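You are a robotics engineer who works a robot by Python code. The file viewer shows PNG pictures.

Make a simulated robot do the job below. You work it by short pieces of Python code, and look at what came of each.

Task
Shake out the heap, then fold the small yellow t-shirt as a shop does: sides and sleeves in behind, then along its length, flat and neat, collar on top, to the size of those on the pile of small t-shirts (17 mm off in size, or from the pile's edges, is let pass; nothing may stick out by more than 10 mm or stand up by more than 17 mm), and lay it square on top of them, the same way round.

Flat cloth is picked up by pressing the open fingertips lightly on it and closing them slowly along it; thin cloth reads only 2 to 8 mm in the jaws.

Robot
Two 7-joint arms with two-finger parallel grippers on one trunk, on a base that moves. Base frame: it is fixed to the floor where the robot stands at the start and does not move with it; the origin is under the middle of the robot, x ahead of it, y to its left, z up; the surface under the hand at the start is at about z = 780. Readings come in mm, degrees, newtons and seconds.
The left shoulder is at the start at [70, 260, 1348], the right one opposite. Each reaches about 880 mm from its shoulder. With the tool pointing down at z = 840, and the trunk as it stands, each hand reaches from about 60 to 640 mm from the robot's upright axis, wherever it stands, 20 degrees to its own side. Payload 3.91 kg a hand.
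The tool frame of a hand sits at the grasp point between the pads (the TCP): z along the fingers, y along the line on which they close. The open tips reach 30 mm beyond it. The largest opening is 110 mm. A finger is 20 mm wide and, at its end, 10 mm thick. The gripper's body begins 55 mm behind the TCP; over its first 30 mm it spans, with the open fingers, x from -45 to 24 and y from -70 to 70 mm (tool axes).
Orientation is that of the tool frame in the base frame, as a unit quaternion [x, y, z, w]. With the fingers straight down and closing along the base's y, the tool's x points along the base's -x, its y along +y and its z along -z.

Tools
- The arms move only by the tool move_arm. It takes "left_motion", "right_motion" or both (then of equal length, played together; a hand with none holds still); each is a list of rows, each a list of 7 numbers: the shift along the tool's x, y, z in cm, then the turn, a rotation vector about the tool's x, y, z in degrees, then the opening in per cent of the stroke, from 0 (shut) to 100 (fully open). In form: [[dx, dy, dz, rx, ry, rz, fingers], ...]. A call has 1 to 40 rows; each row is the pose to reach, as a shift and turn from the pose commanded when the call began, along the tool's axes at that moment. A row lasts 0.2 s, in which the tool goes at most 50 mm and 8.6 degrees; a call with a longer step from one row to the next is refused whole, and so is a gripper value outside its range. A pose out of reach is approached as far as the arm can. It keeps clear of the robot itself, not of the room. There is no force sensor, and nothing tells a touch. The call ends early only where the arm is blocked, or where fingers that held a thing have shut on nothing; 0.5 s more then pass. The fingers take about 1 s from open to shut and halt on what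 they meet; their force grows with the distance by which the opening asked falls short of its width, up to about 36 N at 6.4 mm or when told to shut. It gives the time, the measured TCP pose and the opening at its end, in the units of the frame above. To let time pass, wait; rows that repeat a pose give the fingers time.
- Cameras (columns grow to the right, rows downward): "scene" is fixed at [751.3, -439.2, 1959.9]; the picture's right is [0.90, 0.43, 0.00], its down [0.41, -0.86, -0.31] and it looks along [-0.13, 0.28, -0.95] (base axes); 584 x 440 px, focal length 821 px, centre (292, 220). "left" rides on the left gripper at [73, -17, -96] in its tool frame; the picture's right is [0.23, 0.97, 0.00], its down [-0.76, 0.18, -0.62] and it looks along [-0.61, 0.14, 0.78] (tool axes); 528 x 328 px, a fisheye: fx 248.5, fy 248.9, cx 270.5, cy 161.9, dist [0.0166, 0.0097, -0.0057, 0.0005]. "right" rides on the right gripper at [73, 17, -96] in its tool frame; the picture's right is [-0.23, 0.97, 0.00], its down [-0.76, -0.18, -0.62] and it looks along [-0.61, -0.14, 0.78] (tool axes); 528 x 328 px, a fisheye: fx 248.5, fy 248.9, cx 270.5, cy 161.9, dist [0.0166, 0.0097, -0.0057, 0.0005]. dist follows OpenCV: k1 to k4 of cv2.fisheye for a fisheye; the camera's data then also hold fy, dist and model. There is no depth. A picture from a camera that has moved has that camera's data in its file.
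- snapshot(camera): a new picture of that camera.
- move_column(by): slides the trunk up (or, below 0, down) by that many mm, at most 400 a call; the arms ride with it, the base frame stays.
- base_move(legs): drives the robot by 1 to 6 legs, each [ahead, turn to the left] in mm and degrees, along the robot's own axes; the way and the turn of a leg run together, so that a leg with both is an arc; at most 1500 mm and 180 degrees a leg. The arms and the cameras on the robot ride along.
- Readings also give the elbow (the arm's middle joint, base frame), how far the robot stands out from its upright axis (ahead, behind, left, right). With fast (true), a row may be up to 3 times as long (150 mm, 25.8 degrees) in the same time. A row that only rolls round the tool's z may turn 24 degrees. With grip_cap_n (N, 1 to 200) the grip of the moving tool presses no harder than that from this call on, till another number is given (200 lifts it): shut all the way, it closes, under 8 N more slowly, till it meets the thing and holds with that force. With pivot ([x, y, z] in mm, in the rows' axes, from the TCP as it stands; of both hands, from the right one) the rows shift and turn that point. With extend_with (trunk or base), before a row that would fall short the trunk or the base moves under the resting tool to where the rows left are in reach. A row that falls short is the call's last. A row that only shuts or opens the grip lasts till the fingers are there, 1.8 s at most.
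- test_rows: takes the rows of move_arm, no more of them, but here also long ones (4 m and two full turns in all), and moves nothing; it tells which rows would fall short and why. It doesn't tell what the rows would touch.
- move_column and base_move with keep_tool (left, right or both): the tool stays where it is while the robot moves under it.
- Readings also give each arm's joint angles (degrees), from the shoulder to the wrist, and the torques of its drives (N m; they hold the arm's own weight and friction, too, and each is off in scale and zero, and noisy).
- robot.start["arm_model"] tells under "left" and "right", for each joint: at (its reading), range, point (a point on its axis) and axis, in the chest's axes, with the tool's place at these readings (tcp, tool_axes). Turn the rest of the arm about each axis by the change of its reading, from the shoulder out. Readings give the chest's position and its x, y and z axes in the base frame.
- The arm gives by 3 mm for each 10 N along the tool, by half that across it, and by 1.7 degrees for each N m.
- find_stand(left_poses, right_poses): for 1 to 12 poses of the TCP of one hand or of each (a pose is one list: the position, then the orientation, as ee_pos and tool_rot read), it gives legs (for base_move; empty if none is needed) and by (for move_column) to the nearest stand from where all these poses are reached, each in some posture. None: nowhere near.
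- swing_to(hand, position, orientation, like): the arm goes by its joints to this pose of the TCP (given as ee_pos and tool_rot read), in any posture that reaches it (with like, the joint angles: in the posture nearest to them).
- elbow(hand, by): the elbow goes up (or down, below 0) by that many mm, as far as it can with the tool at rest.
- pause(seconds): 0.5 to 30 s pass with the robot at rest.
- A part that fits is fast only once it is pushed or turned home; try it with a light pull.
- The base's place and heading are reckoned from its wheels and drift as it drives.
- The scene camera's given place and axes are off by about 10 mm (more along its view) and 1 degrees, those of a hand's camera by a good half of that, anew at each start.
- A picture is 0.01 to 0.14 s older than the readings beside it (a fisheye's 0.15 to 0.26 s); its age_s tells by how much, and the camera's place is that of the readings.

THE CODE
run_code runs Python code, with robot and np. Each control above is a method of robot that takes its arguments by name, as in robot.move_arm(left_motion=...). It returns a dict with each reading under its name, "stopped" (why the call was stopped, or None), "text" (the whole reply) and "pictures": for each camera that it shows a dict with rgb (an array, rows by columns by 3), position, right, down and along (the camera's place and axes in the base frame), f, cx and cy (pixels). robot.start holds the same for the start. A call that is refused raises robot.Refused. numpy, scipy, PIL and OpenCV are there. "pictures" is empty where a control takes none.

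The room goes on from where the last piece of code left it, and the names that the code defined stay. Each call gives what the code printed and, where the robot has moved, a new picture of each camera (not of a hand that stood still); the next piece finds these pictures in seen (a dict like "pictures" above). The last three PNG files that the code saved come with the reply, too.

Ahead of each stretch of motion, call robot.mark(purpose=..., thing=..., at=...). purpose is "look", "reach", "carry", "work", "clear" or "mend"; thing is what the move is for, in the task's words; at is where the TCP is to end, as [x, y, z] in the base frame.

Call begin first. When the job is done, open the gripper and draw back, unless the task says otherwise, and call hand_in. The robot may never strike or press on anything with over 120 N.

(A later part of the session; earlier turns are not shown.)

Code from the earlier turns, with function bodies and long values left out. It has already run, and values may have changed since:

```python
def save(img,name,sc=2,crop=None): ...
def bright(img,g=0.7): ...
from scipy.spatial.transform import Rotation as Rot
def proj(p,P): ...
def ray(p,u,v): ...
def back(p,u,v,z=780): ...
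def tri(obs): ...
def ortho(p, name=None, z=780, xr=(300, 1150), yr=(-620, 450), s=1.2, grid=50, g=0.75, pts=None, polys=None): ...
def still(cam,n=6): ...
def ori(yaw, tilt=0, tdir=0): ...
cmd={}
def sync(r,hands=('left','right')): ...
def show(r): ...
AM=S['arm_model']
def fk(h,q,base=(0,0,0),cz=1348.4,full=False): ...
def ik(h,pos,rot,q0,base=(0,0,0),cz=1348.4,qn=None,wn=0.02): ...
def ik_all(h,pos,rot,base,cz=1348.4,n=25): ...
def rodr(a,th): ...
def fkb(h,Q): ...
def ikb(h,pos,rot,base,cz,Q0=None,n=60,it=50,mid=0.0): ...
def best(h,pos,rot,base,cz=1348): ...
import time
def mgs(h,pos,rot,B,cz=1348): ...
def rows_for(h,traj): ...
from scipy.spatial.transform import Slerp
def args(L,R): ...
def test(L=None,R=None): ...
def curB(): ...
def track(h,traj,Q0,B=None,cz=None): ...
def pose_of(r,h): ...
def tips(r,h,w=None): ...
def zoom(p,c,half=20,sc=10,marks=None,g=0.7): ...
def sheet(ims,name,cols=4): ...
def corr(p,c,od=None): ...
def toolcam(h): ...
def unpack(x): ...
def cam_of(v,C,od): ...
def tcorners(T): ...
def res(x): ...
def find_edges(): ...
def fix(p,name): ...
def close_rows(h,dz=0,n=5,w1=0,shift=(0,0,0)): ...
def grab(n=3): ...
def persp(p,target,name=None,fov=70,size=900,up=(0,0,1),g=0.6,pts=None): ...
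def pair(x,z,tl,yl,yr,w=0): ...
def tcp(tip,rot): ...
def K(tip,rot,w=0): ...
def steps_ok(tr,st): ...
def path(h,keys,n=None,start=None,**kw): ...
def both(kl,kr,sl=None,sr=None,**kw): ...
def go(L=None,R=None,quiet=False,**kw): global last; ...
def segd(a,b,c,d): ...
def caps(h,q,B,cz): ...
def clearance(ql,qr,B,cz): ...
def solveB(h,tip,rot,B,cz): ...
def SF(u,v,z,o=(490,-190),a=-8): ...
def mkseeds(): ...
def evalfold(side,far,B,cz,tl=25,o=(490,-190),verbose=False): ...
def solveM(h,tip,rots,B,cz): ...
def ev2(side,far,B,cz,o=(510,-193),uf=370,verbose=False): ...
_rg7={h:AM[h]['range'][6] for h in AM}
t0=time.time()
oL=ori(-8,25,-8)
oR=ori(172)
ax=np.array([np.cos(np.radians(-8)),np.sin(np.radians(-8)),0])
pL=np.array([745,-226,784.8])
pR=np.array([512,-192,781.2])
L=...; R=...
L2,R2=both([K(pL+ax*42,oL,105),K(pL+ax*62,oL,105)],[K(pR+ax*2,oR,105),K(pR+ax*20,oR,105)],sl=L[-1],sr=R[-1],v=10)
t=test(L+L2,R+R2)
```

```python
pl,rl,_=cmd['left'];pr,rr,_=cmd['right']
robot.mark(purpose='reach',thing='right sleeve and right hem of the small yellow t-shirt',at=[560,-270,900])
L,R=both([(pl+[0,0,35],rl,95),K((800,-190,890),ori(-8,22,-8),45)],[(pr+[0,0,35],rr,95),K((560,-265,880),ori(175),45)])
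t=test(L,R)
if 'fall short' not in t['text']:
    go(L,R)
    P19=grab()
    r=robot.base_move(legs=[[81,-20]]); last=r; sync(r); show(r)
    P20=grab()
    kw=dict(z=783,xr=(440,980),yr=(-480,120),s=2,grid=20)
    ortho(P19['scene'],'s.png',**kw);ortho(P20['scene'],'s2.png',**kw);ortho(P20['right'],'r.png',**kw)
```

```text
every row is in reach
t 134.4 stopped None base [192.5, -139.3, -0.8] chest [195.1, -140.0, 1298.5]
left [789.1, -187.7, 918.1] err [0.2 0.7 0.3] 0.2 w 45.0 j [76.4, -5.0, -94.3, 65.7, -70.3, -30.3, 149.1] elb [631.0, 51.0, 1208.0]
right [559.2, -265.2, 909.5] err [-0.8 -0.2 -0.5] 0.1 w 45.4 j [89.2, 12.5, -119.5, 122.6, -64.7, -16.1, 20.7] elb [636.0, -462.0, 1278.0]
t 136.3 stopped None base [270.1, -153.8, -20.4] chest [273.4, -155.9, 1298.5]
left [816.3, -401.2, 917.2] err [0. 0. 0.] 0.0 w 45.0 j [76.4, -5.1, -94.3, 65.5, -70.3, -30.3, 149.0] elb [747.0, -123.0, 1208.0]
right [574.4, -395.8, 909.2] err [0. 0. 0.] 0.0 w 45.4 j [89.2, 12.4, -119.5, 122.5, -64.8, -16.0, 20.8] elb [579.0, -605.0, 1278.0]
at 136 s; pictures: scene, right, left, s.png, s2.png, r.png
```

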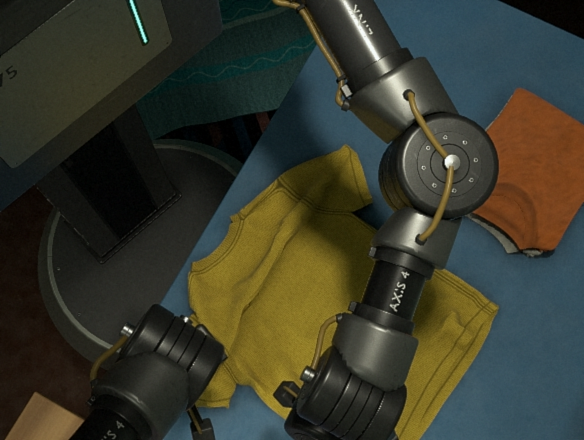

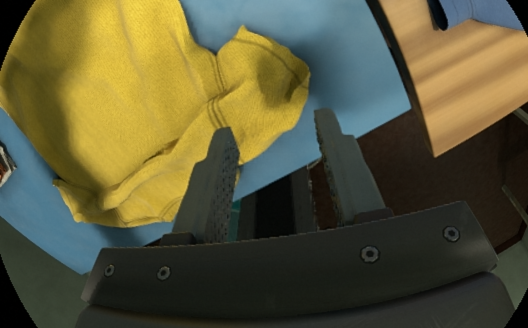

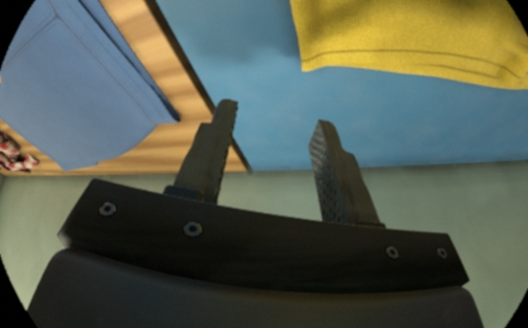

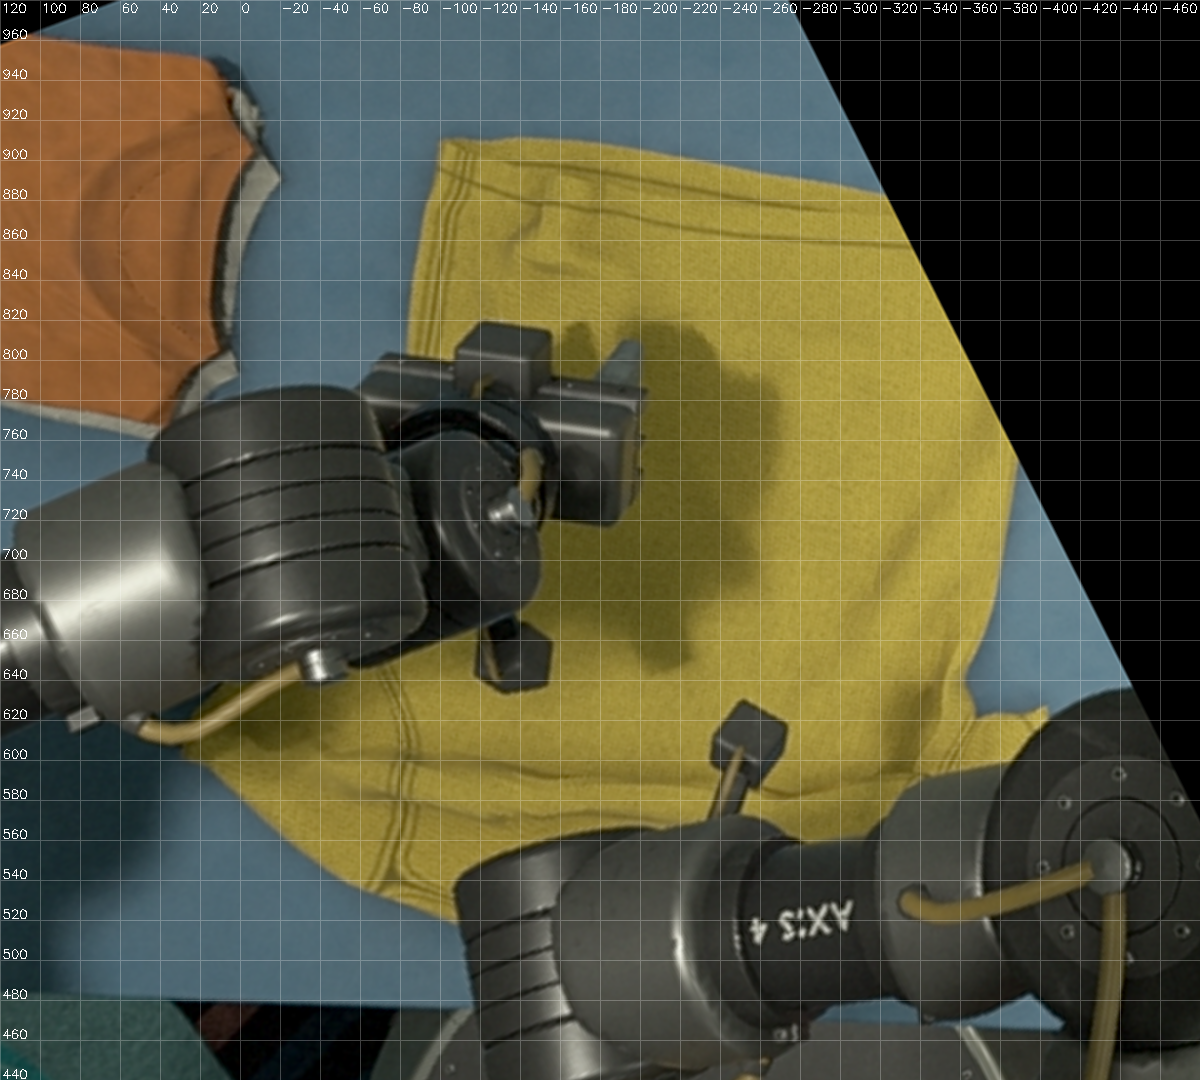

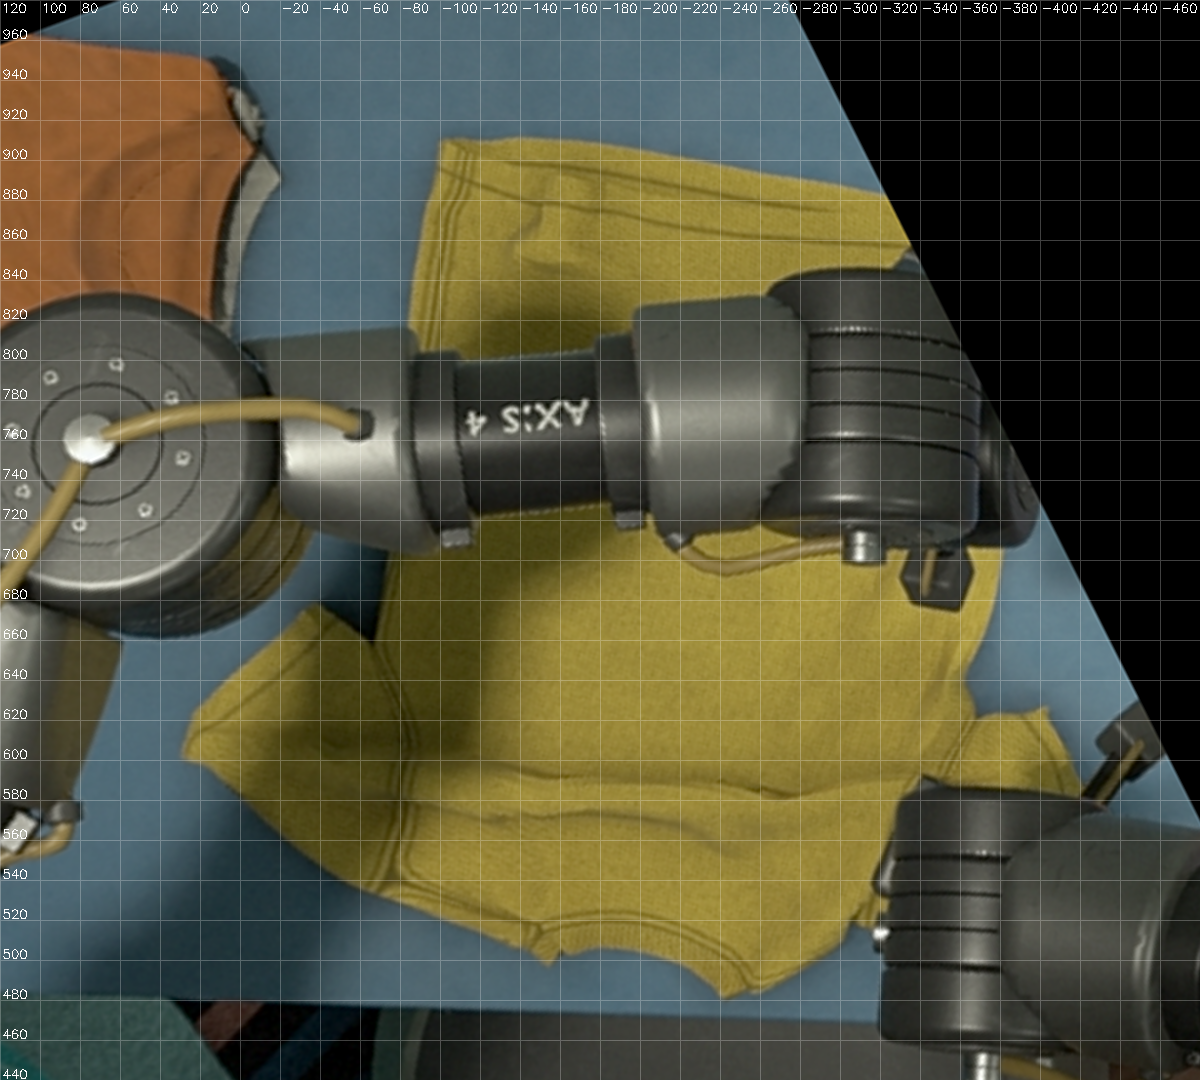

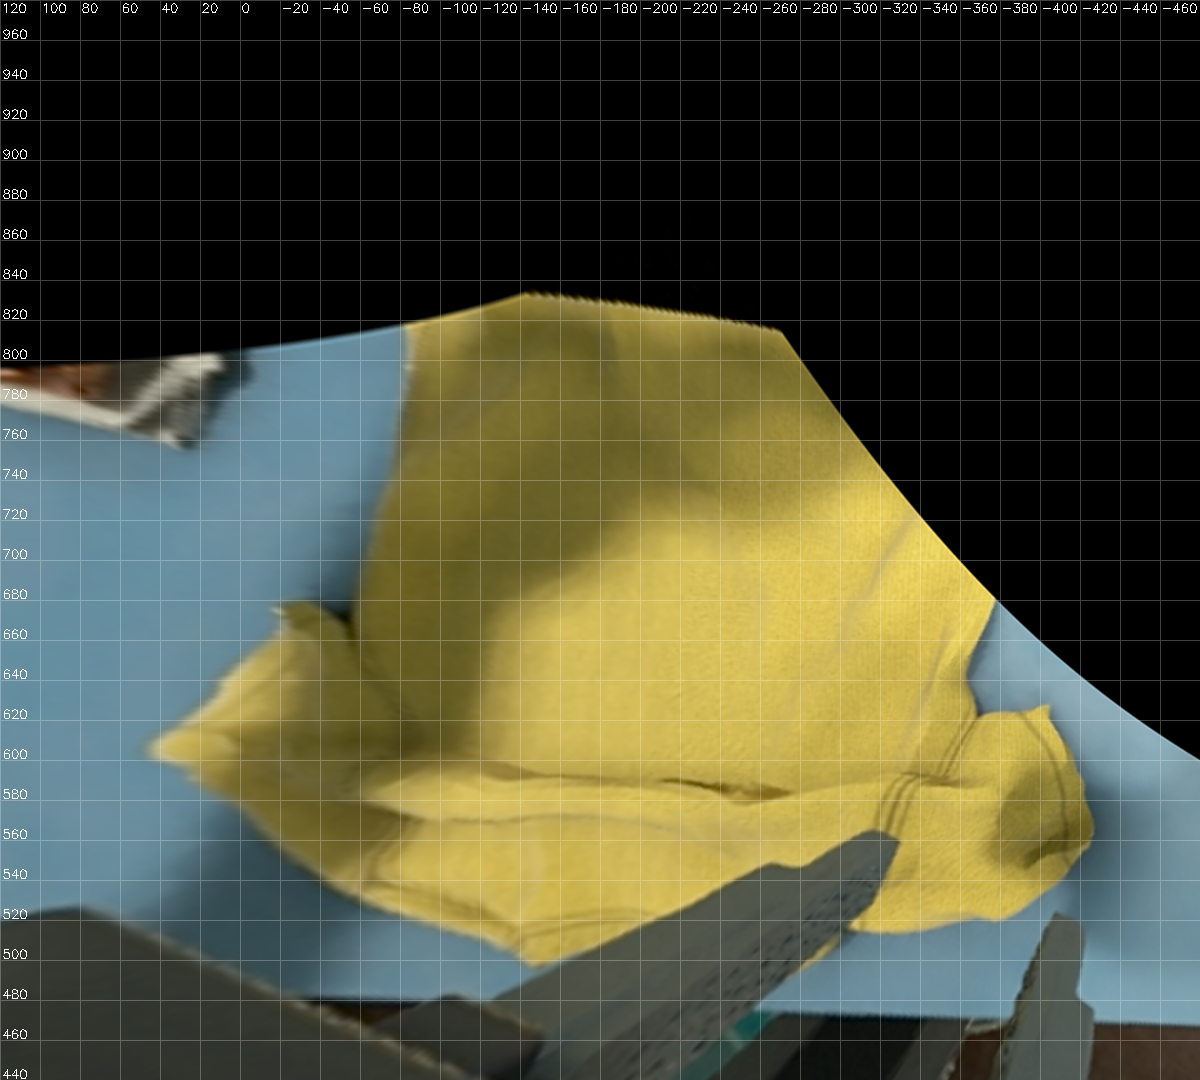

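```python
O=(489,-198.5);A=-7.3
def SH(u,v,z=783): return SF(u,v,z,O,A)
def toS(p):
    c,s_=np.cos(np.radians(A)),np.sin(np.radians(A)); d=np.array(p[:2])-O; return np.round([d[0]*c+d[1]*s_,-d[0]*s_+d[1]*c],1)
rect=[SH(0,90),SH(410,90),SH(410,-90),SH(0,-90)]
kw=dict(z=783,xr=(440,980),yr=(-480,120),s=2,grid=20,polys=[rect])
ortho(P20['scene'],'s.png',**kw);ortho(P20['left'],'l.png',**kw);ortho(P19['left'],'l2.png',**kw);
```

```text
at 136 s; pictures: s.png, l.png, l2.png
```

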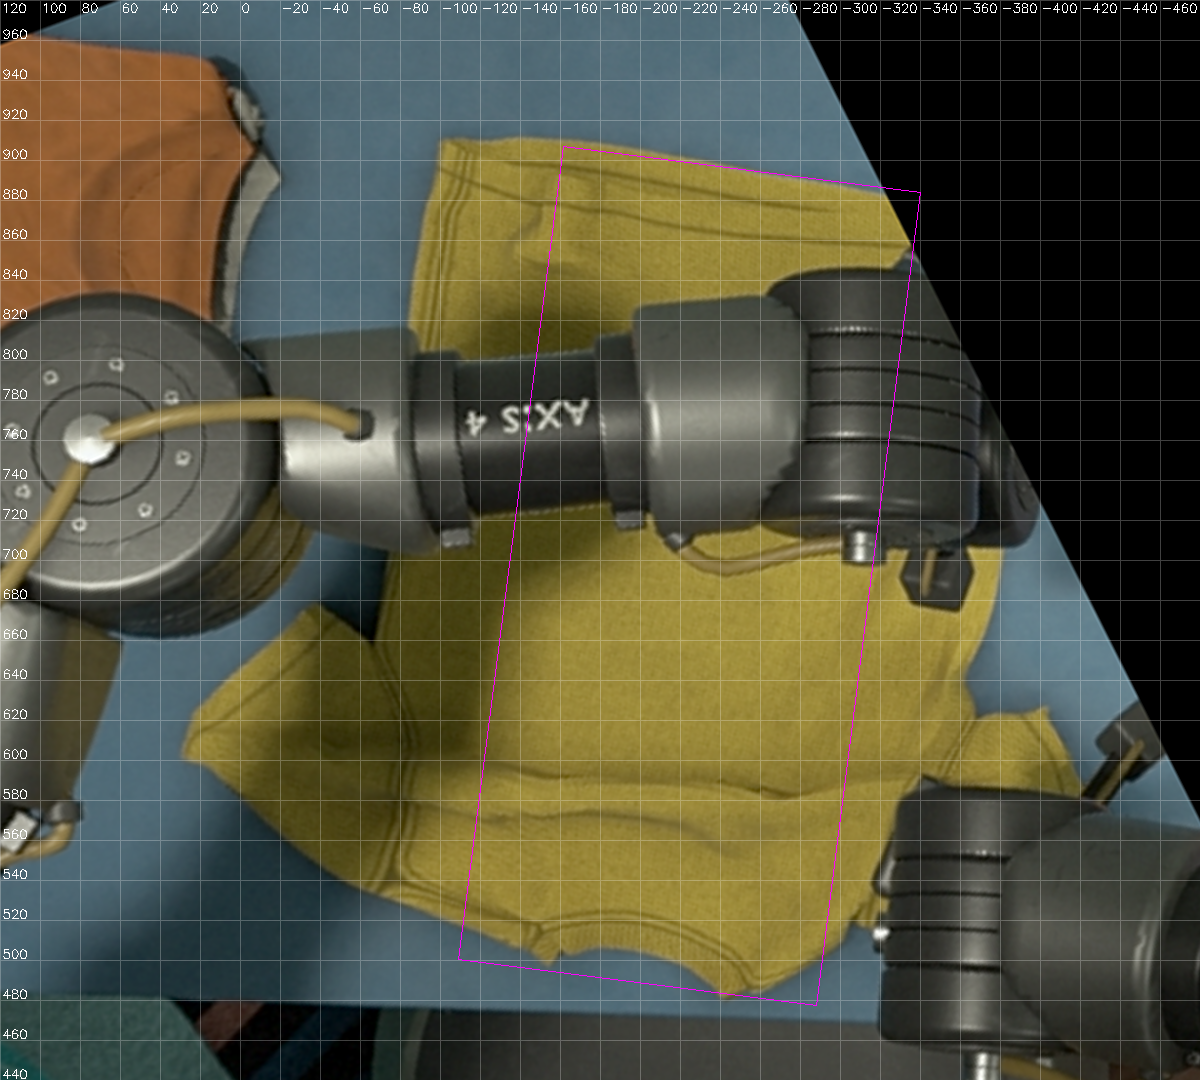

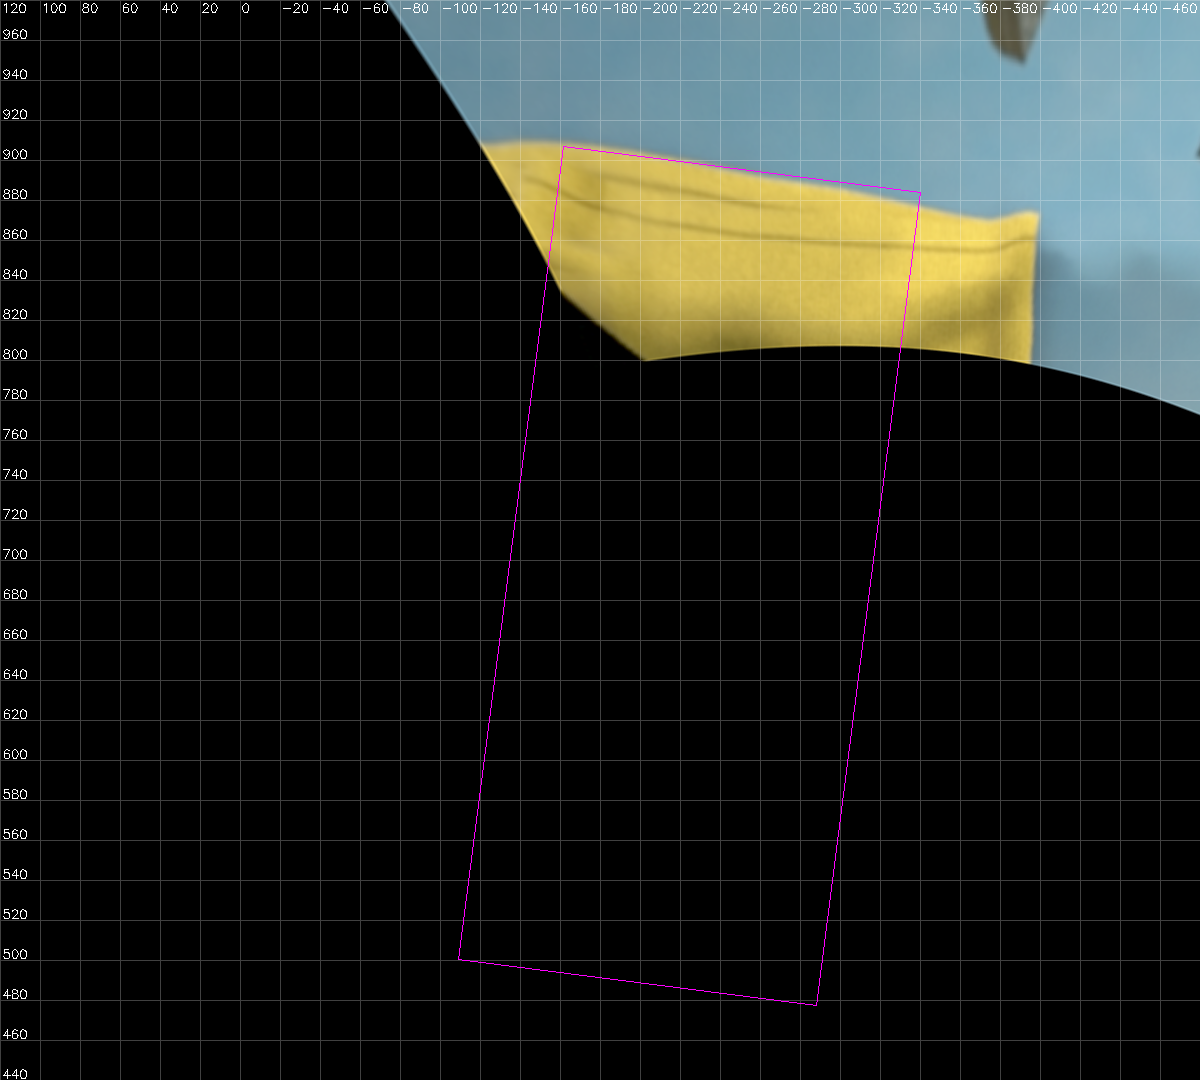

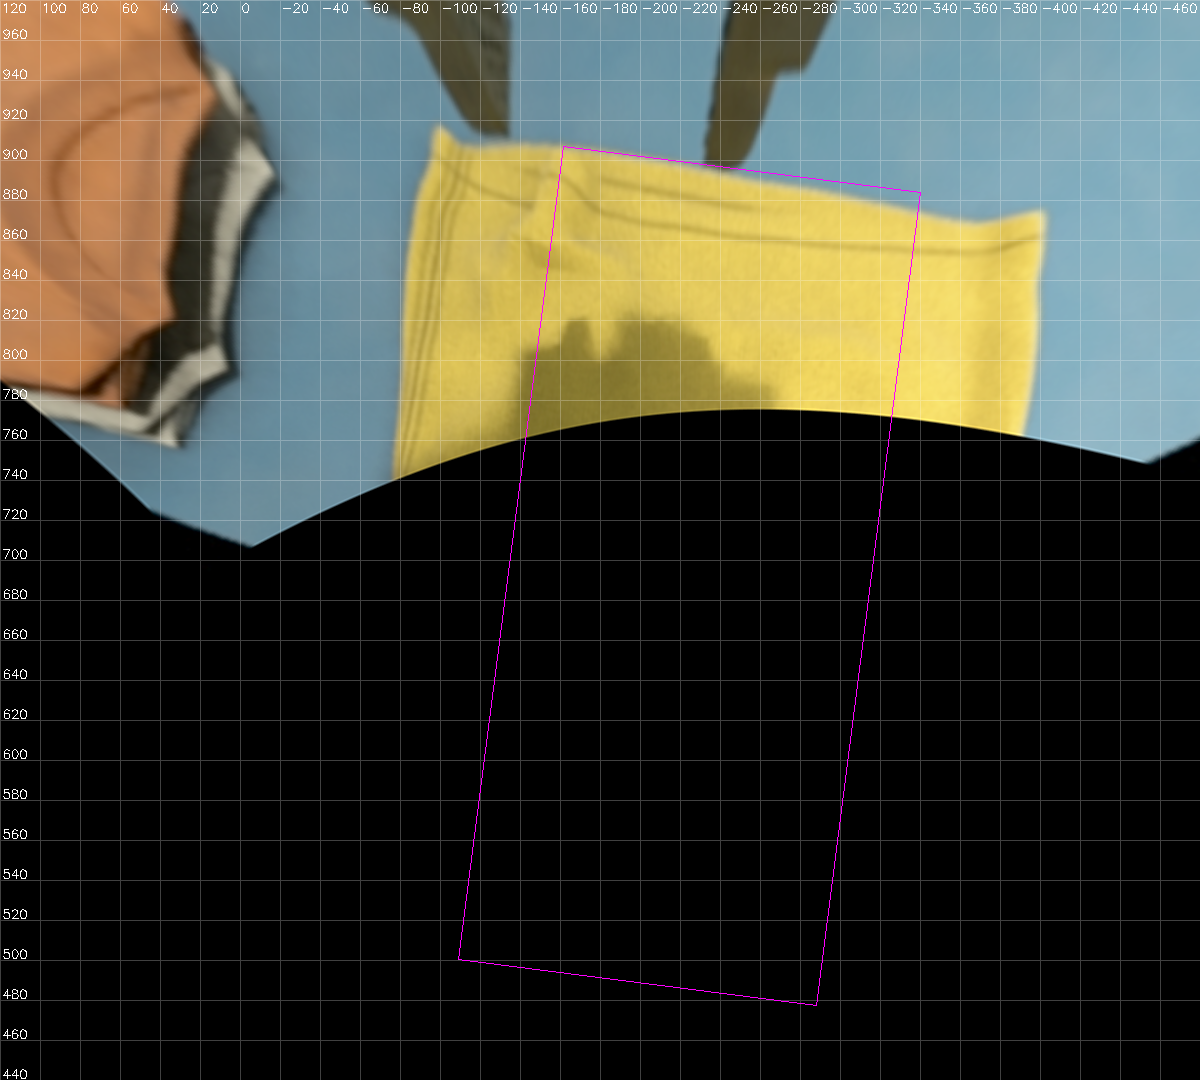

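```python
def lean(rot,tilt,tdir):
    a=np.radians(tdir); return Rot.from_rotvec(np.array([np.sin(a),-np.cos(a),0])*np.radians(tilt))*rot
def arc(u0,u1,v0,v1,z0,z1,h,rot,tl,side,n=12,w=0,rot1=None):
    out=[]
    for i in range(1,n+1):
        s=i/n; s=s*s*(3-2*s)*0.5+s*0.5; th=np.pi*s
        v=v0+(v1-v0)*(1-np.cos(th))/2; z=z0+(z1-z0)*s+h*np.sin(th)
        rr=rot if rot1 is None else Slerp([0,1],Rot.concatenate([rot,rot1]))(s)
        out.append(K(SH(u0+(u1-u0)*s,v,z),lean(rr,tl*s,A+side*90),w))
    return out
oF=ori(A,24,A); oN=ori(180+A)
L,R=both([K(SH(378,-147,820),oF,32),K(SH(378,-147,784),oF,32)],[K(SH(112,-210,825),oN,32),K(SH(112,-210,780),oN,32)],v=32)
Lf=arc(378,378,-133,-58,784,794,28,oF,20,-1,13); Rf=arc(112,112,-196,6,780,798,85,oN,12,-1,13)
t=test(L+Lf,R+Rf)
B,cz=curB()
wl,ml,ll=track('left',L+Lf,last['left_joint angles']);wr,mr,lr=track('right',R+Rf,last['right_joint angles'])
print(wl,ml,wr,mr,[round(clearance(a[0][0],b[0][0],B,cz)) for a,b in zip(ll,lr)]); print(np.round(ll[-1][0]),np.round(lr[-1][0]))
if 'fall short' not in t['text']:
    robot.mark(purpose='reach',thing='right sleeve and right hem of the small yellow t-shirt',at=R[-1][0].tolist())
    go(L,R)
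```

```text
right hand would fall short: row 19 (row 19: the arm would meet the robot's body; short by 9.0 mm and 0.0 degrees; the last pose is in reach with the trunk moved by -200.0 mm; with extend_with the robot looks for a place from which the rows are in reach)
[1.14822041e-08] [10.38927242] [5.72580392] [1.] [61, 65, 60, 52, 52, 52, 54, 48, 42, 34, 27, 22, 18, 18, 20, 23, 28, 30, 33]
[[ 64.  18. -99.  82. -38. -38. 153.]] [[  69.  -22. -114.   81.  -83.  -16.    5.]]
at 136 s; pictures: scene
```

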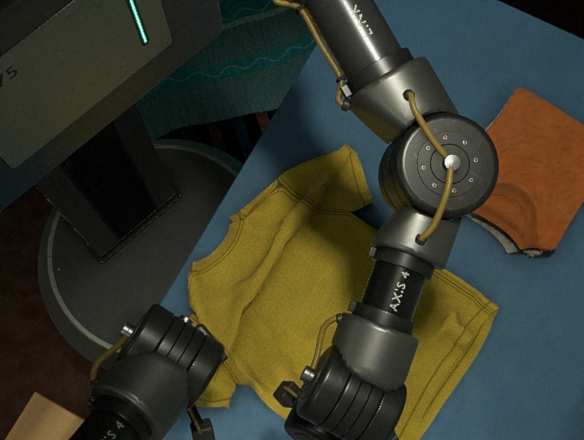

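```python
Rf=arc(112,112,-196,6,780,798,85,oN,0,-1,13)
Lw=[K(SH(378,-25,794),lean(oF,20,A-90),14)];Rw=[K(SH(112,45,798),lean(oN,-6,A-90),14)]
t=test(L+Lf+Lw,R+Rf+Rw)
wl,ml,ll=track('left',L+Lf+Lw,last['left_joint angles']);wr,mr,lr=track('right',R+Rf+Rw,last['right_joint angles'])
print(wl,ml,wr,mr,[round(clearance(a[0][0],b[0][0],B,cz)) for a,b in zip(ll,lr)]); print(np.round(ll[-1][0]),np.round(lr[-1][0]))
if 'fall short' not in t['text']:
    robot.mark(purpose='reach',thing='right sleeve and right hem of the small yellow t-shirt',at=R[-1][0].tolist())
    go(L,R)
```

```text
every row is in reach
[1.14822041e-08] [10.38927242] [7.9456325e-11] [5.56407101] [61, 65, 60, 52, 52, 52, 54, 50, 44, 38, 31, 26, 21, 19, 19, 21, 24, 28, 31, 32]
[[ 64.  23. -99.  87. -37. -38. 152.]] [[  75.  -17. -119.   91.  -59.  -15.    4.]]
t 138.0 stopped None base [270.1, -153.8, -20.4] chest [272.1, -154.0, 1298.4]
left [832.3, -390.0, 813.5] err [-0.9  0.8  2.1] 0.2 w 32.1 j [63.5, -11.5, -92.0, 41.9, -58.8, -40.7, 147.1] elb [698.0, -148.0, 1135.0]
right [573.2, -419.9, 812.5] err [-0.2  1.1  2.5] 0.2 w 31.3 j [78.0, 15.6, -125.3, 109.5, -56.2, -23.0, -12.7] elb [557.0, -621.0, 1204.0]
at 138 s; pictures: scene, right, left
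```

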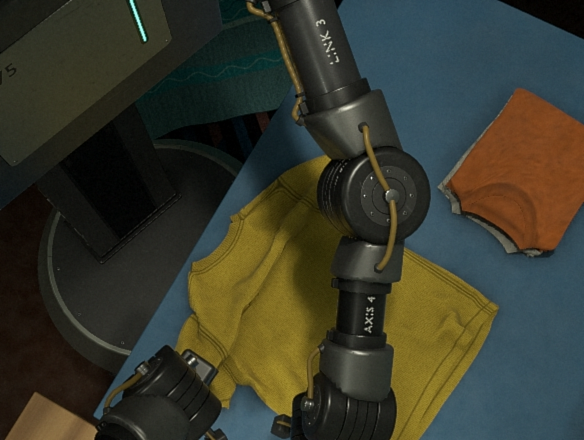

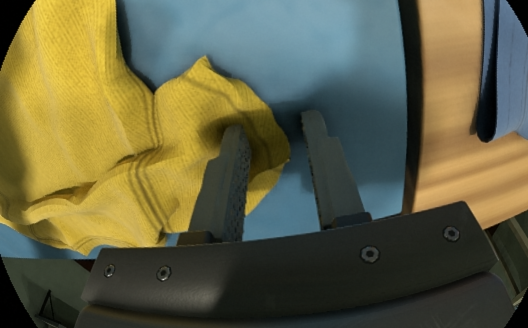

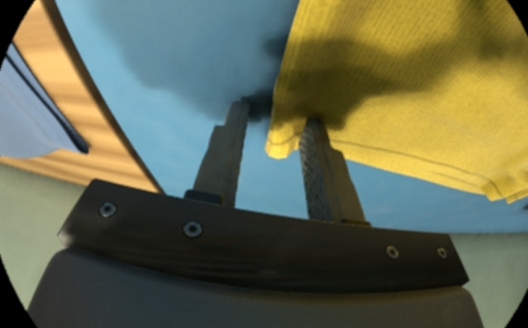

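```python
def pinch_rows(h,d,wend=4):
    p,rr,w=cmd[h]; d=np.array(d,float); out=[]; ww=w
    while ww-5>=13:
        ww-=5; out.append((p+d*(w-ww)/2,rr,ww))
    out.append((p+d*((w-ww)/2+(ww-wend)/4),rr,0)); out.append((p+d*(w-wend)/2,rr,0)); out.append(out[-1])
    return out
ev=SH(0,1)-SH(0,0); eu=SH(1,0)-SH(0,0)
go(pinch_rows('left',ev),pinch_rows('right',ev));
```

```text
t 139.4 stopped None base [270.1, -153.8, -20.4] chest [272.0, -153.8, 1298.2]
left [834.3, -377.0, 813.6] err [-0.6 -0.1  2.2] 0.3 w 2.4 j [63.4, -8.5, -91.7, 46.8, -59.9, -42.1, 149.0] elb [708.0, -132.0, 1132.0]
right [574.6, -406.7, 812.6] err [-0.6  0.4  2.6] 0.4 w 2.2 j [77.7, 13.5, -124.8, 109.3, -57.2, -23.4, -10.9] elb [563.0, -609.0, 1201.0]
at 139 s; pictures: scene, right, left
```

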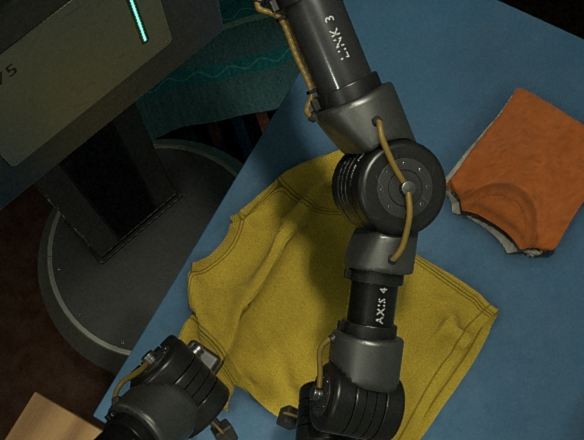

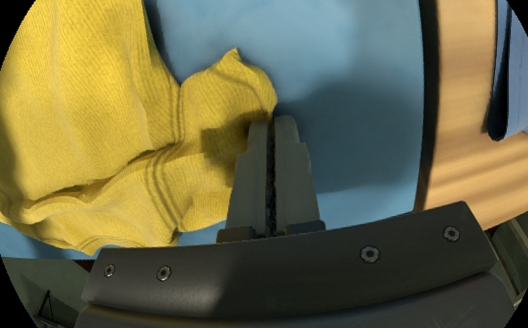

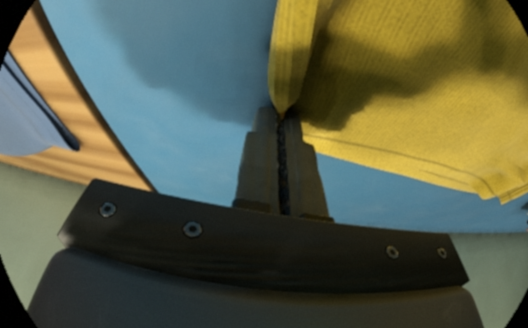

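```python
robot.mark(purpose='work',thing='fold the right side and sleeve of the small yellow t-shirt in',at=Rf[-1][0].tolist())
go(Lf[:6],Rf[:6]);
```

```text
t 141.2 stopped None base [270.1, -153.8, -20.4] chest [272.7, -155.2, 1297.7]
left [839.4, -340.2, 843.4] err [-0.1  0.8  0.1] 0.2 w 2.2 j [62.3, 5.9, -85.0, 70.2, -61.0, -45.7, 153.8] elb [748.0, -46.0, 1124.0]
right [585.9, -321.5, 902.6] err [-0.2  0.5  0.4] 0.3 w 2.2 j [87.2, 0.7, -117.1, 116.5, -66.5, -14.4, 10.0] elb [609.0, -533.0, 1265.0]
at 141 s; pictures: scene, right, left
```

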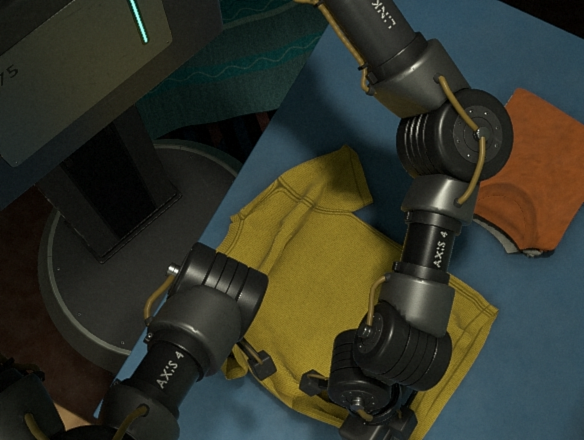

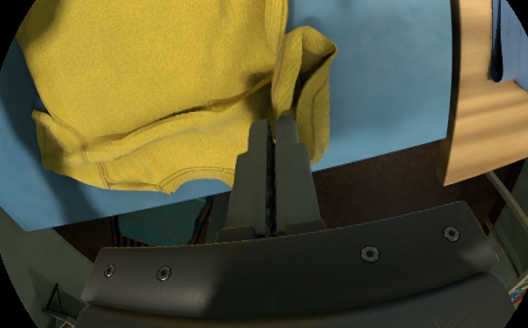

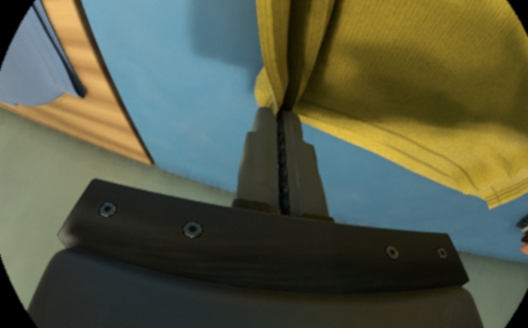

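```python
P21=grab()
save(bright(P21['right']['rgb'],0.6),'r.png',4,(150,0,400,240));save(bright(P21['left']['rgb'],0.55),'l.png',4,(180,0,430,200))
```

```text
at 142 s; pictures: r.png, l.png
```

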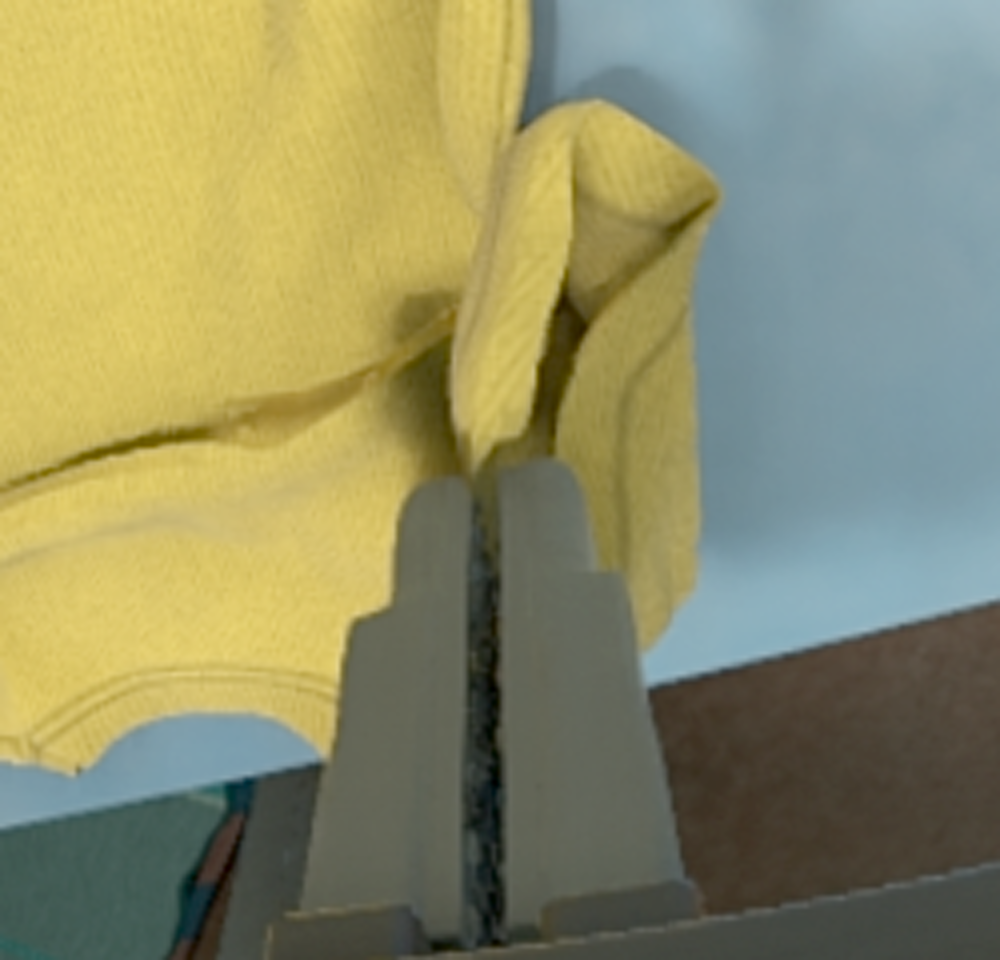

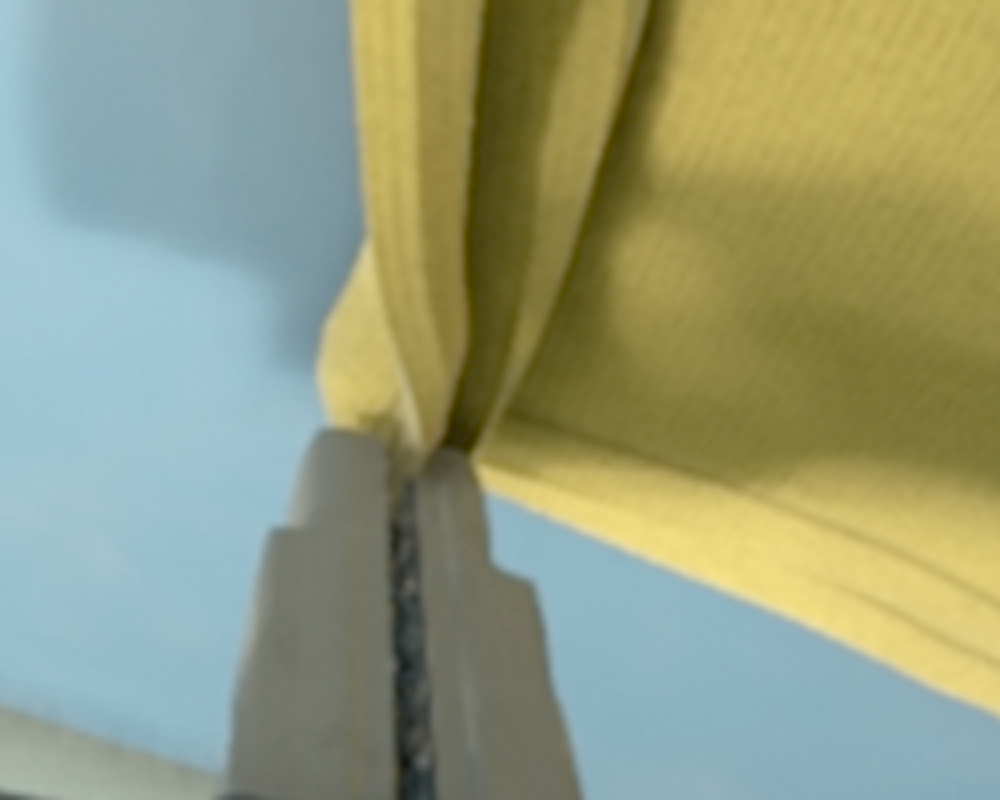

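```python
go(Lf[6:],Rf[6:])
P22=grab()
kw=dict(z=786,xr=(440,980),yr=(-480,120),s=2,grid=20,polys=[rect])
ortho(P22['scene'],'s.png',**kw);ortho(P22['right'],'r.png',**kw);ortho(P22['left'],'l.png',**kw);
```

```text
t 143.5 stopped None base [270.1, -153.8, -20.4] chest [272.7, -154.4, 1298.6]
left [845.2, -292.3, 820.2] err [-0.5  0.9  0.4] 0.3 w 2.2 j [57.0, 19.4, -86.6, 82.2, -41.7, -42.4, 144.8] elb [752.0, 47.0, 1100.0]
right [600.8, -206.4, 828.2] err [-0.1  0.4  0.2] 0.3 w 2.2 j [74.5, -15.8, -118.2, 92.6, -66.7, -16.0, 5.3] elb [611.0, -420.0, 1189.0]
at 143 s; pictures: scene, right, left, s.png, r.png, l.png
```

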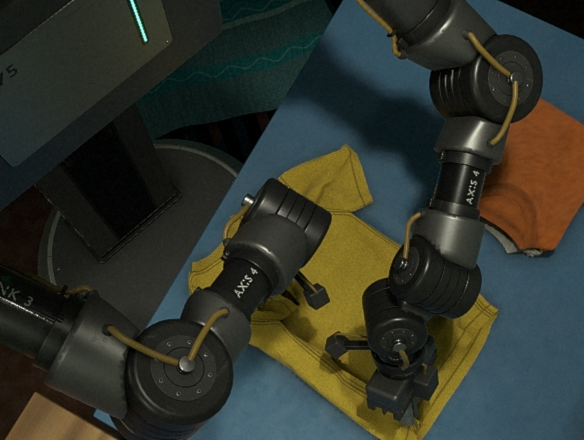

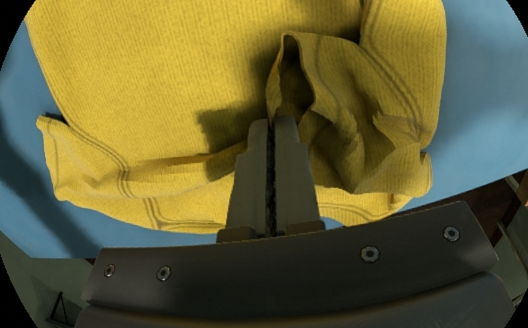

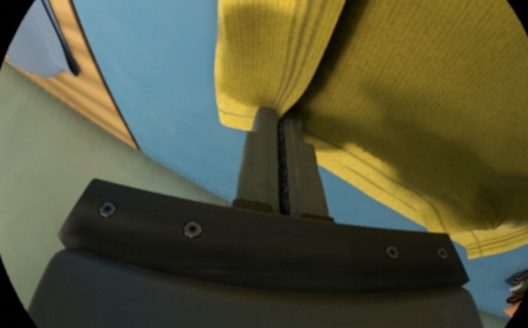

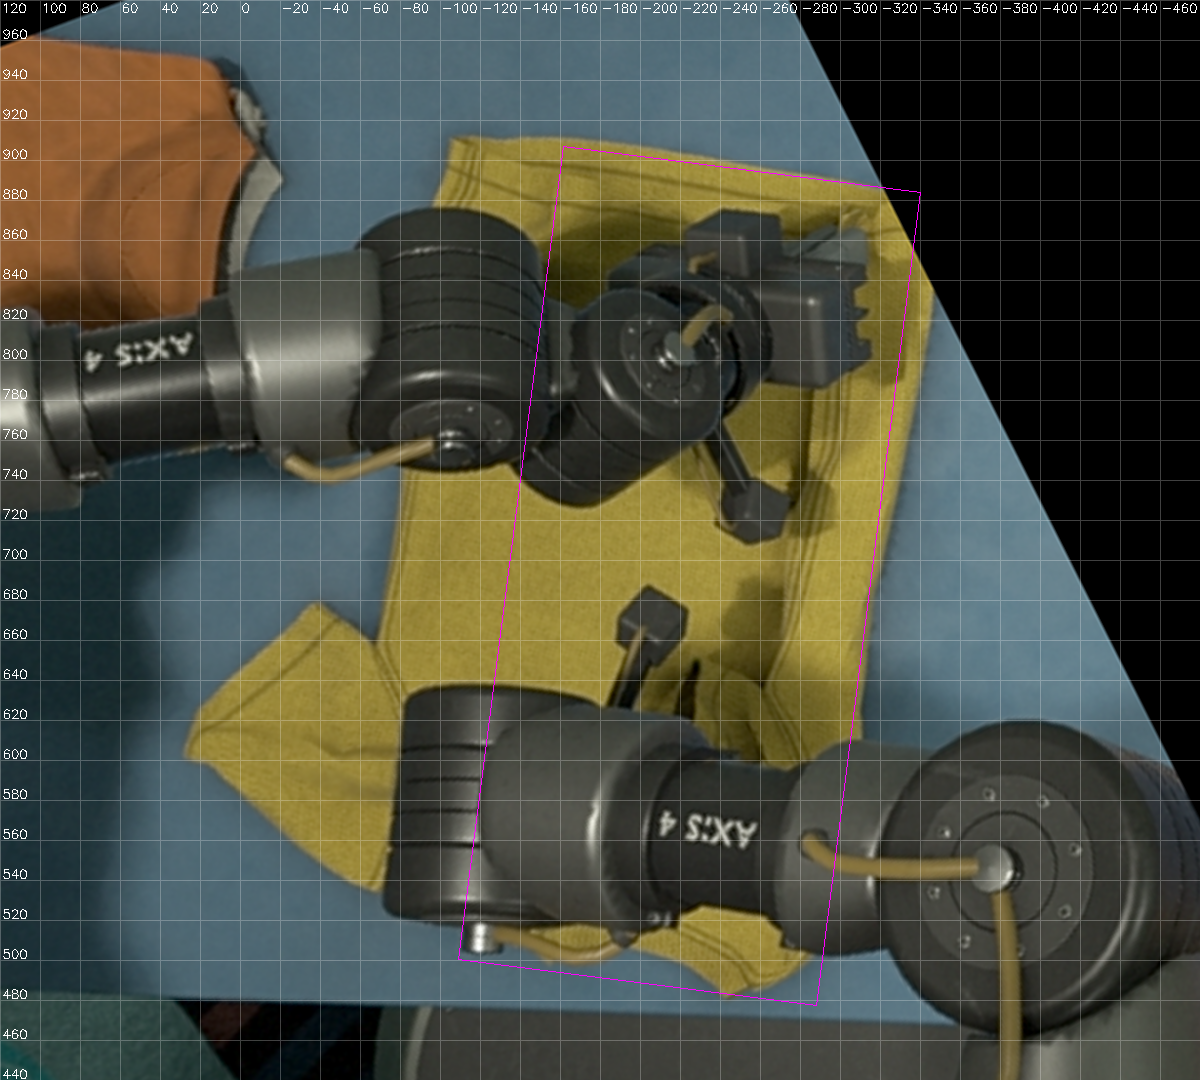

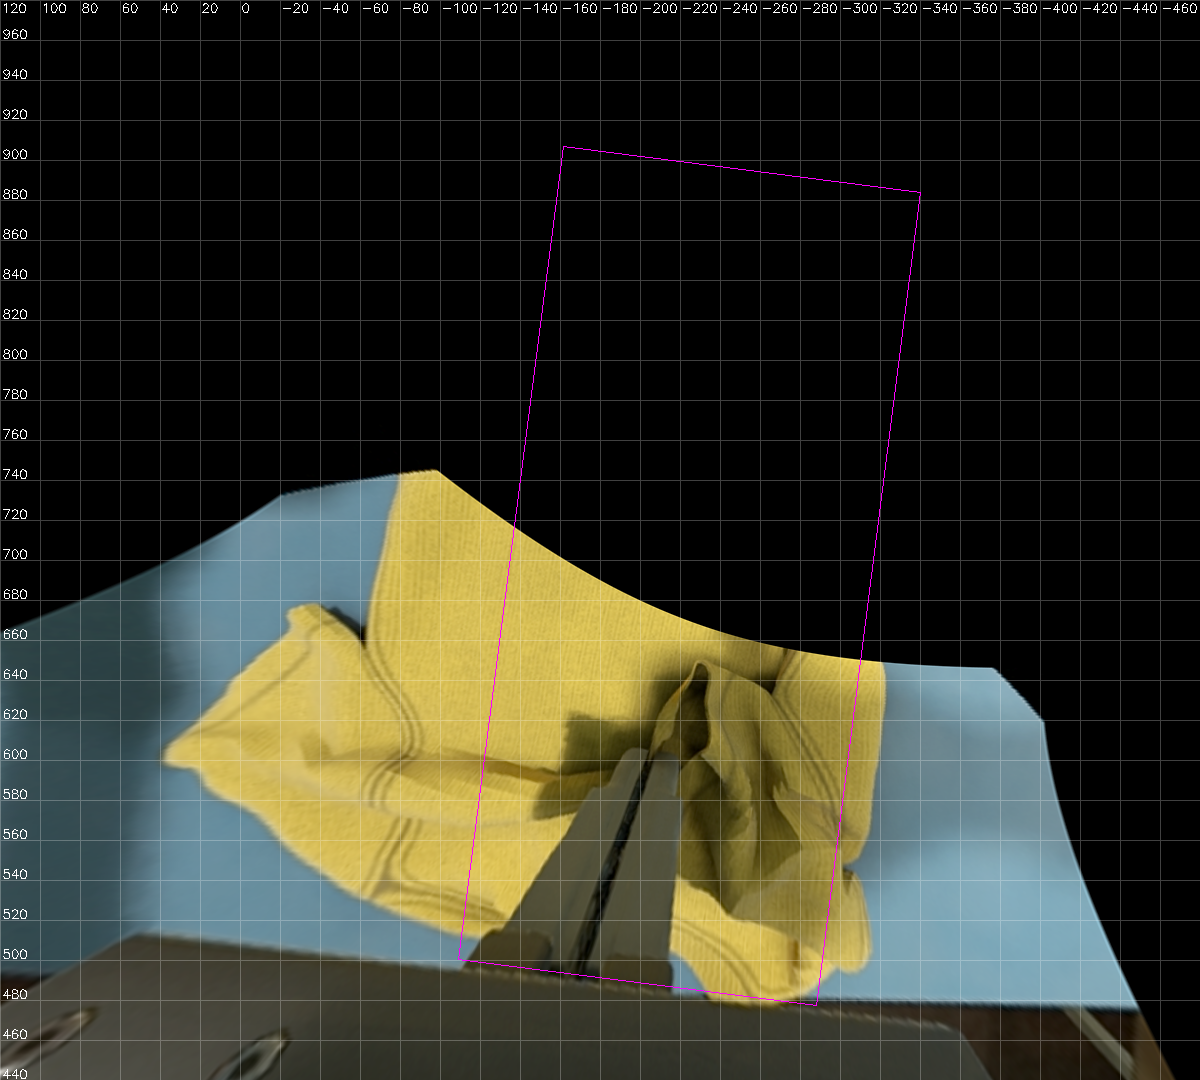

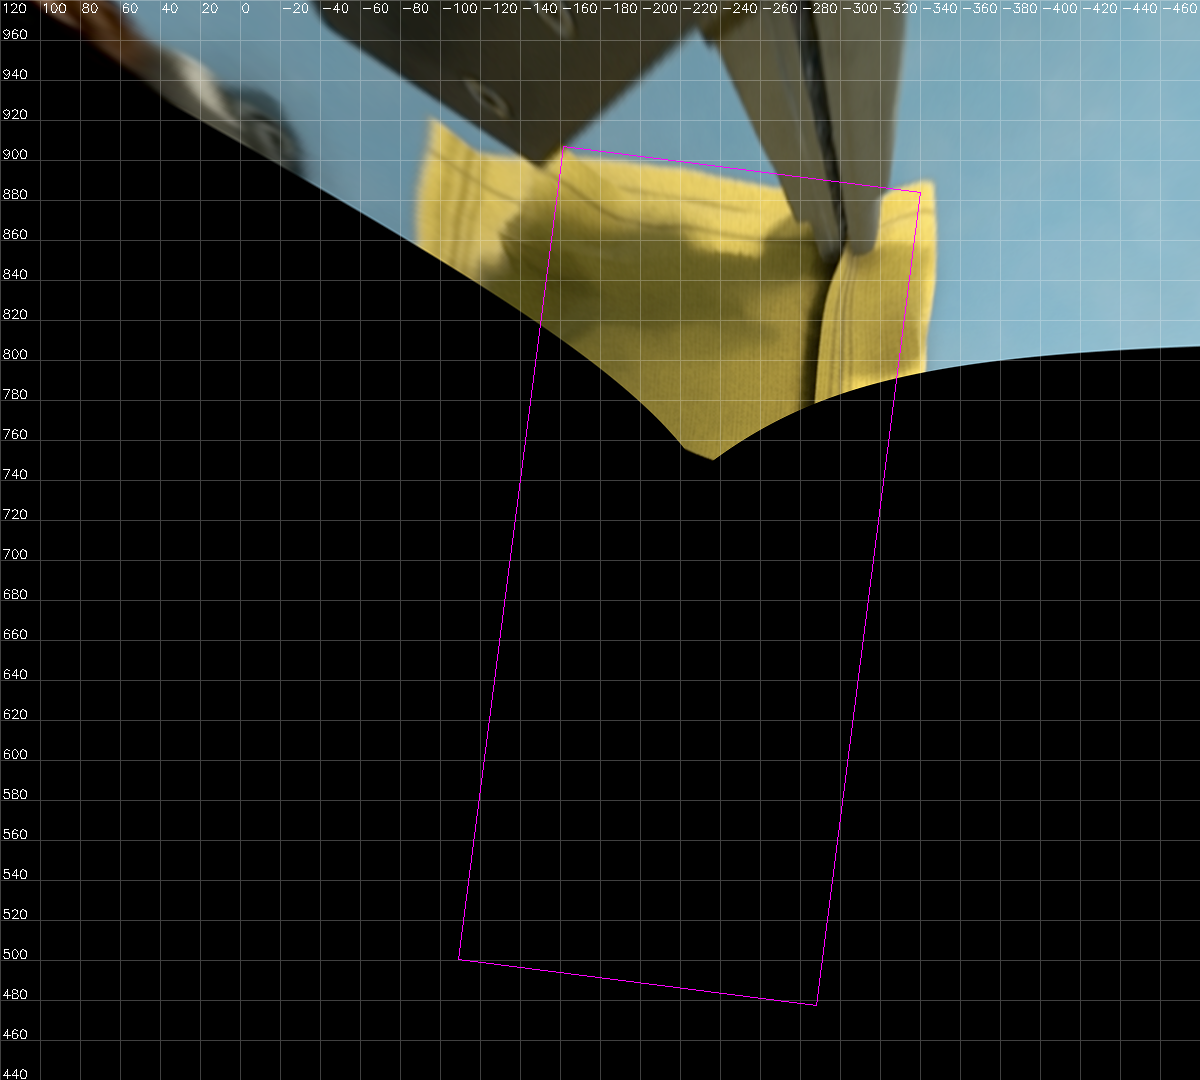

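```python
L,R=both([K(SH(378,-44,792),lean(oF,22,A-90))],[K(SH(112,26,797),oN)],v=10)
t=test(L,R)
if 'fall short' not in t['text']:
    go(L,R)
    P23=grab()
    ortho(P23['scene'],'s.png',**kw);save(bright(P23['right']['rgb'],0.6),'r.png',4.5,(200,0,480,260))
```

```text
every row is in reach
t 144.5 stopped None base [270.1, -153.8, -20.4] chest [272.9, -154.3, 1298.6]
left [846.8, -277.5, 818.6] err [-0.7  0.9  1.2] 0.2 w 2.2 j [56.0, 22.6, -86.5, 84.6, -38.6, -41.1, 143.1] elb [752.0, 69.0, 1098.0]
right [602.7, -185.5, 827.8] err [-0.7  1.4  0.8] 0.3 w 2.2 j [73.8, -18.8, -117.9, 89.3, -67.2, -15.1, 5.3] elb [609.0, -400.0, 1187.0]
at 145 s; pictures: scene, right, left, s.png, r.png
```

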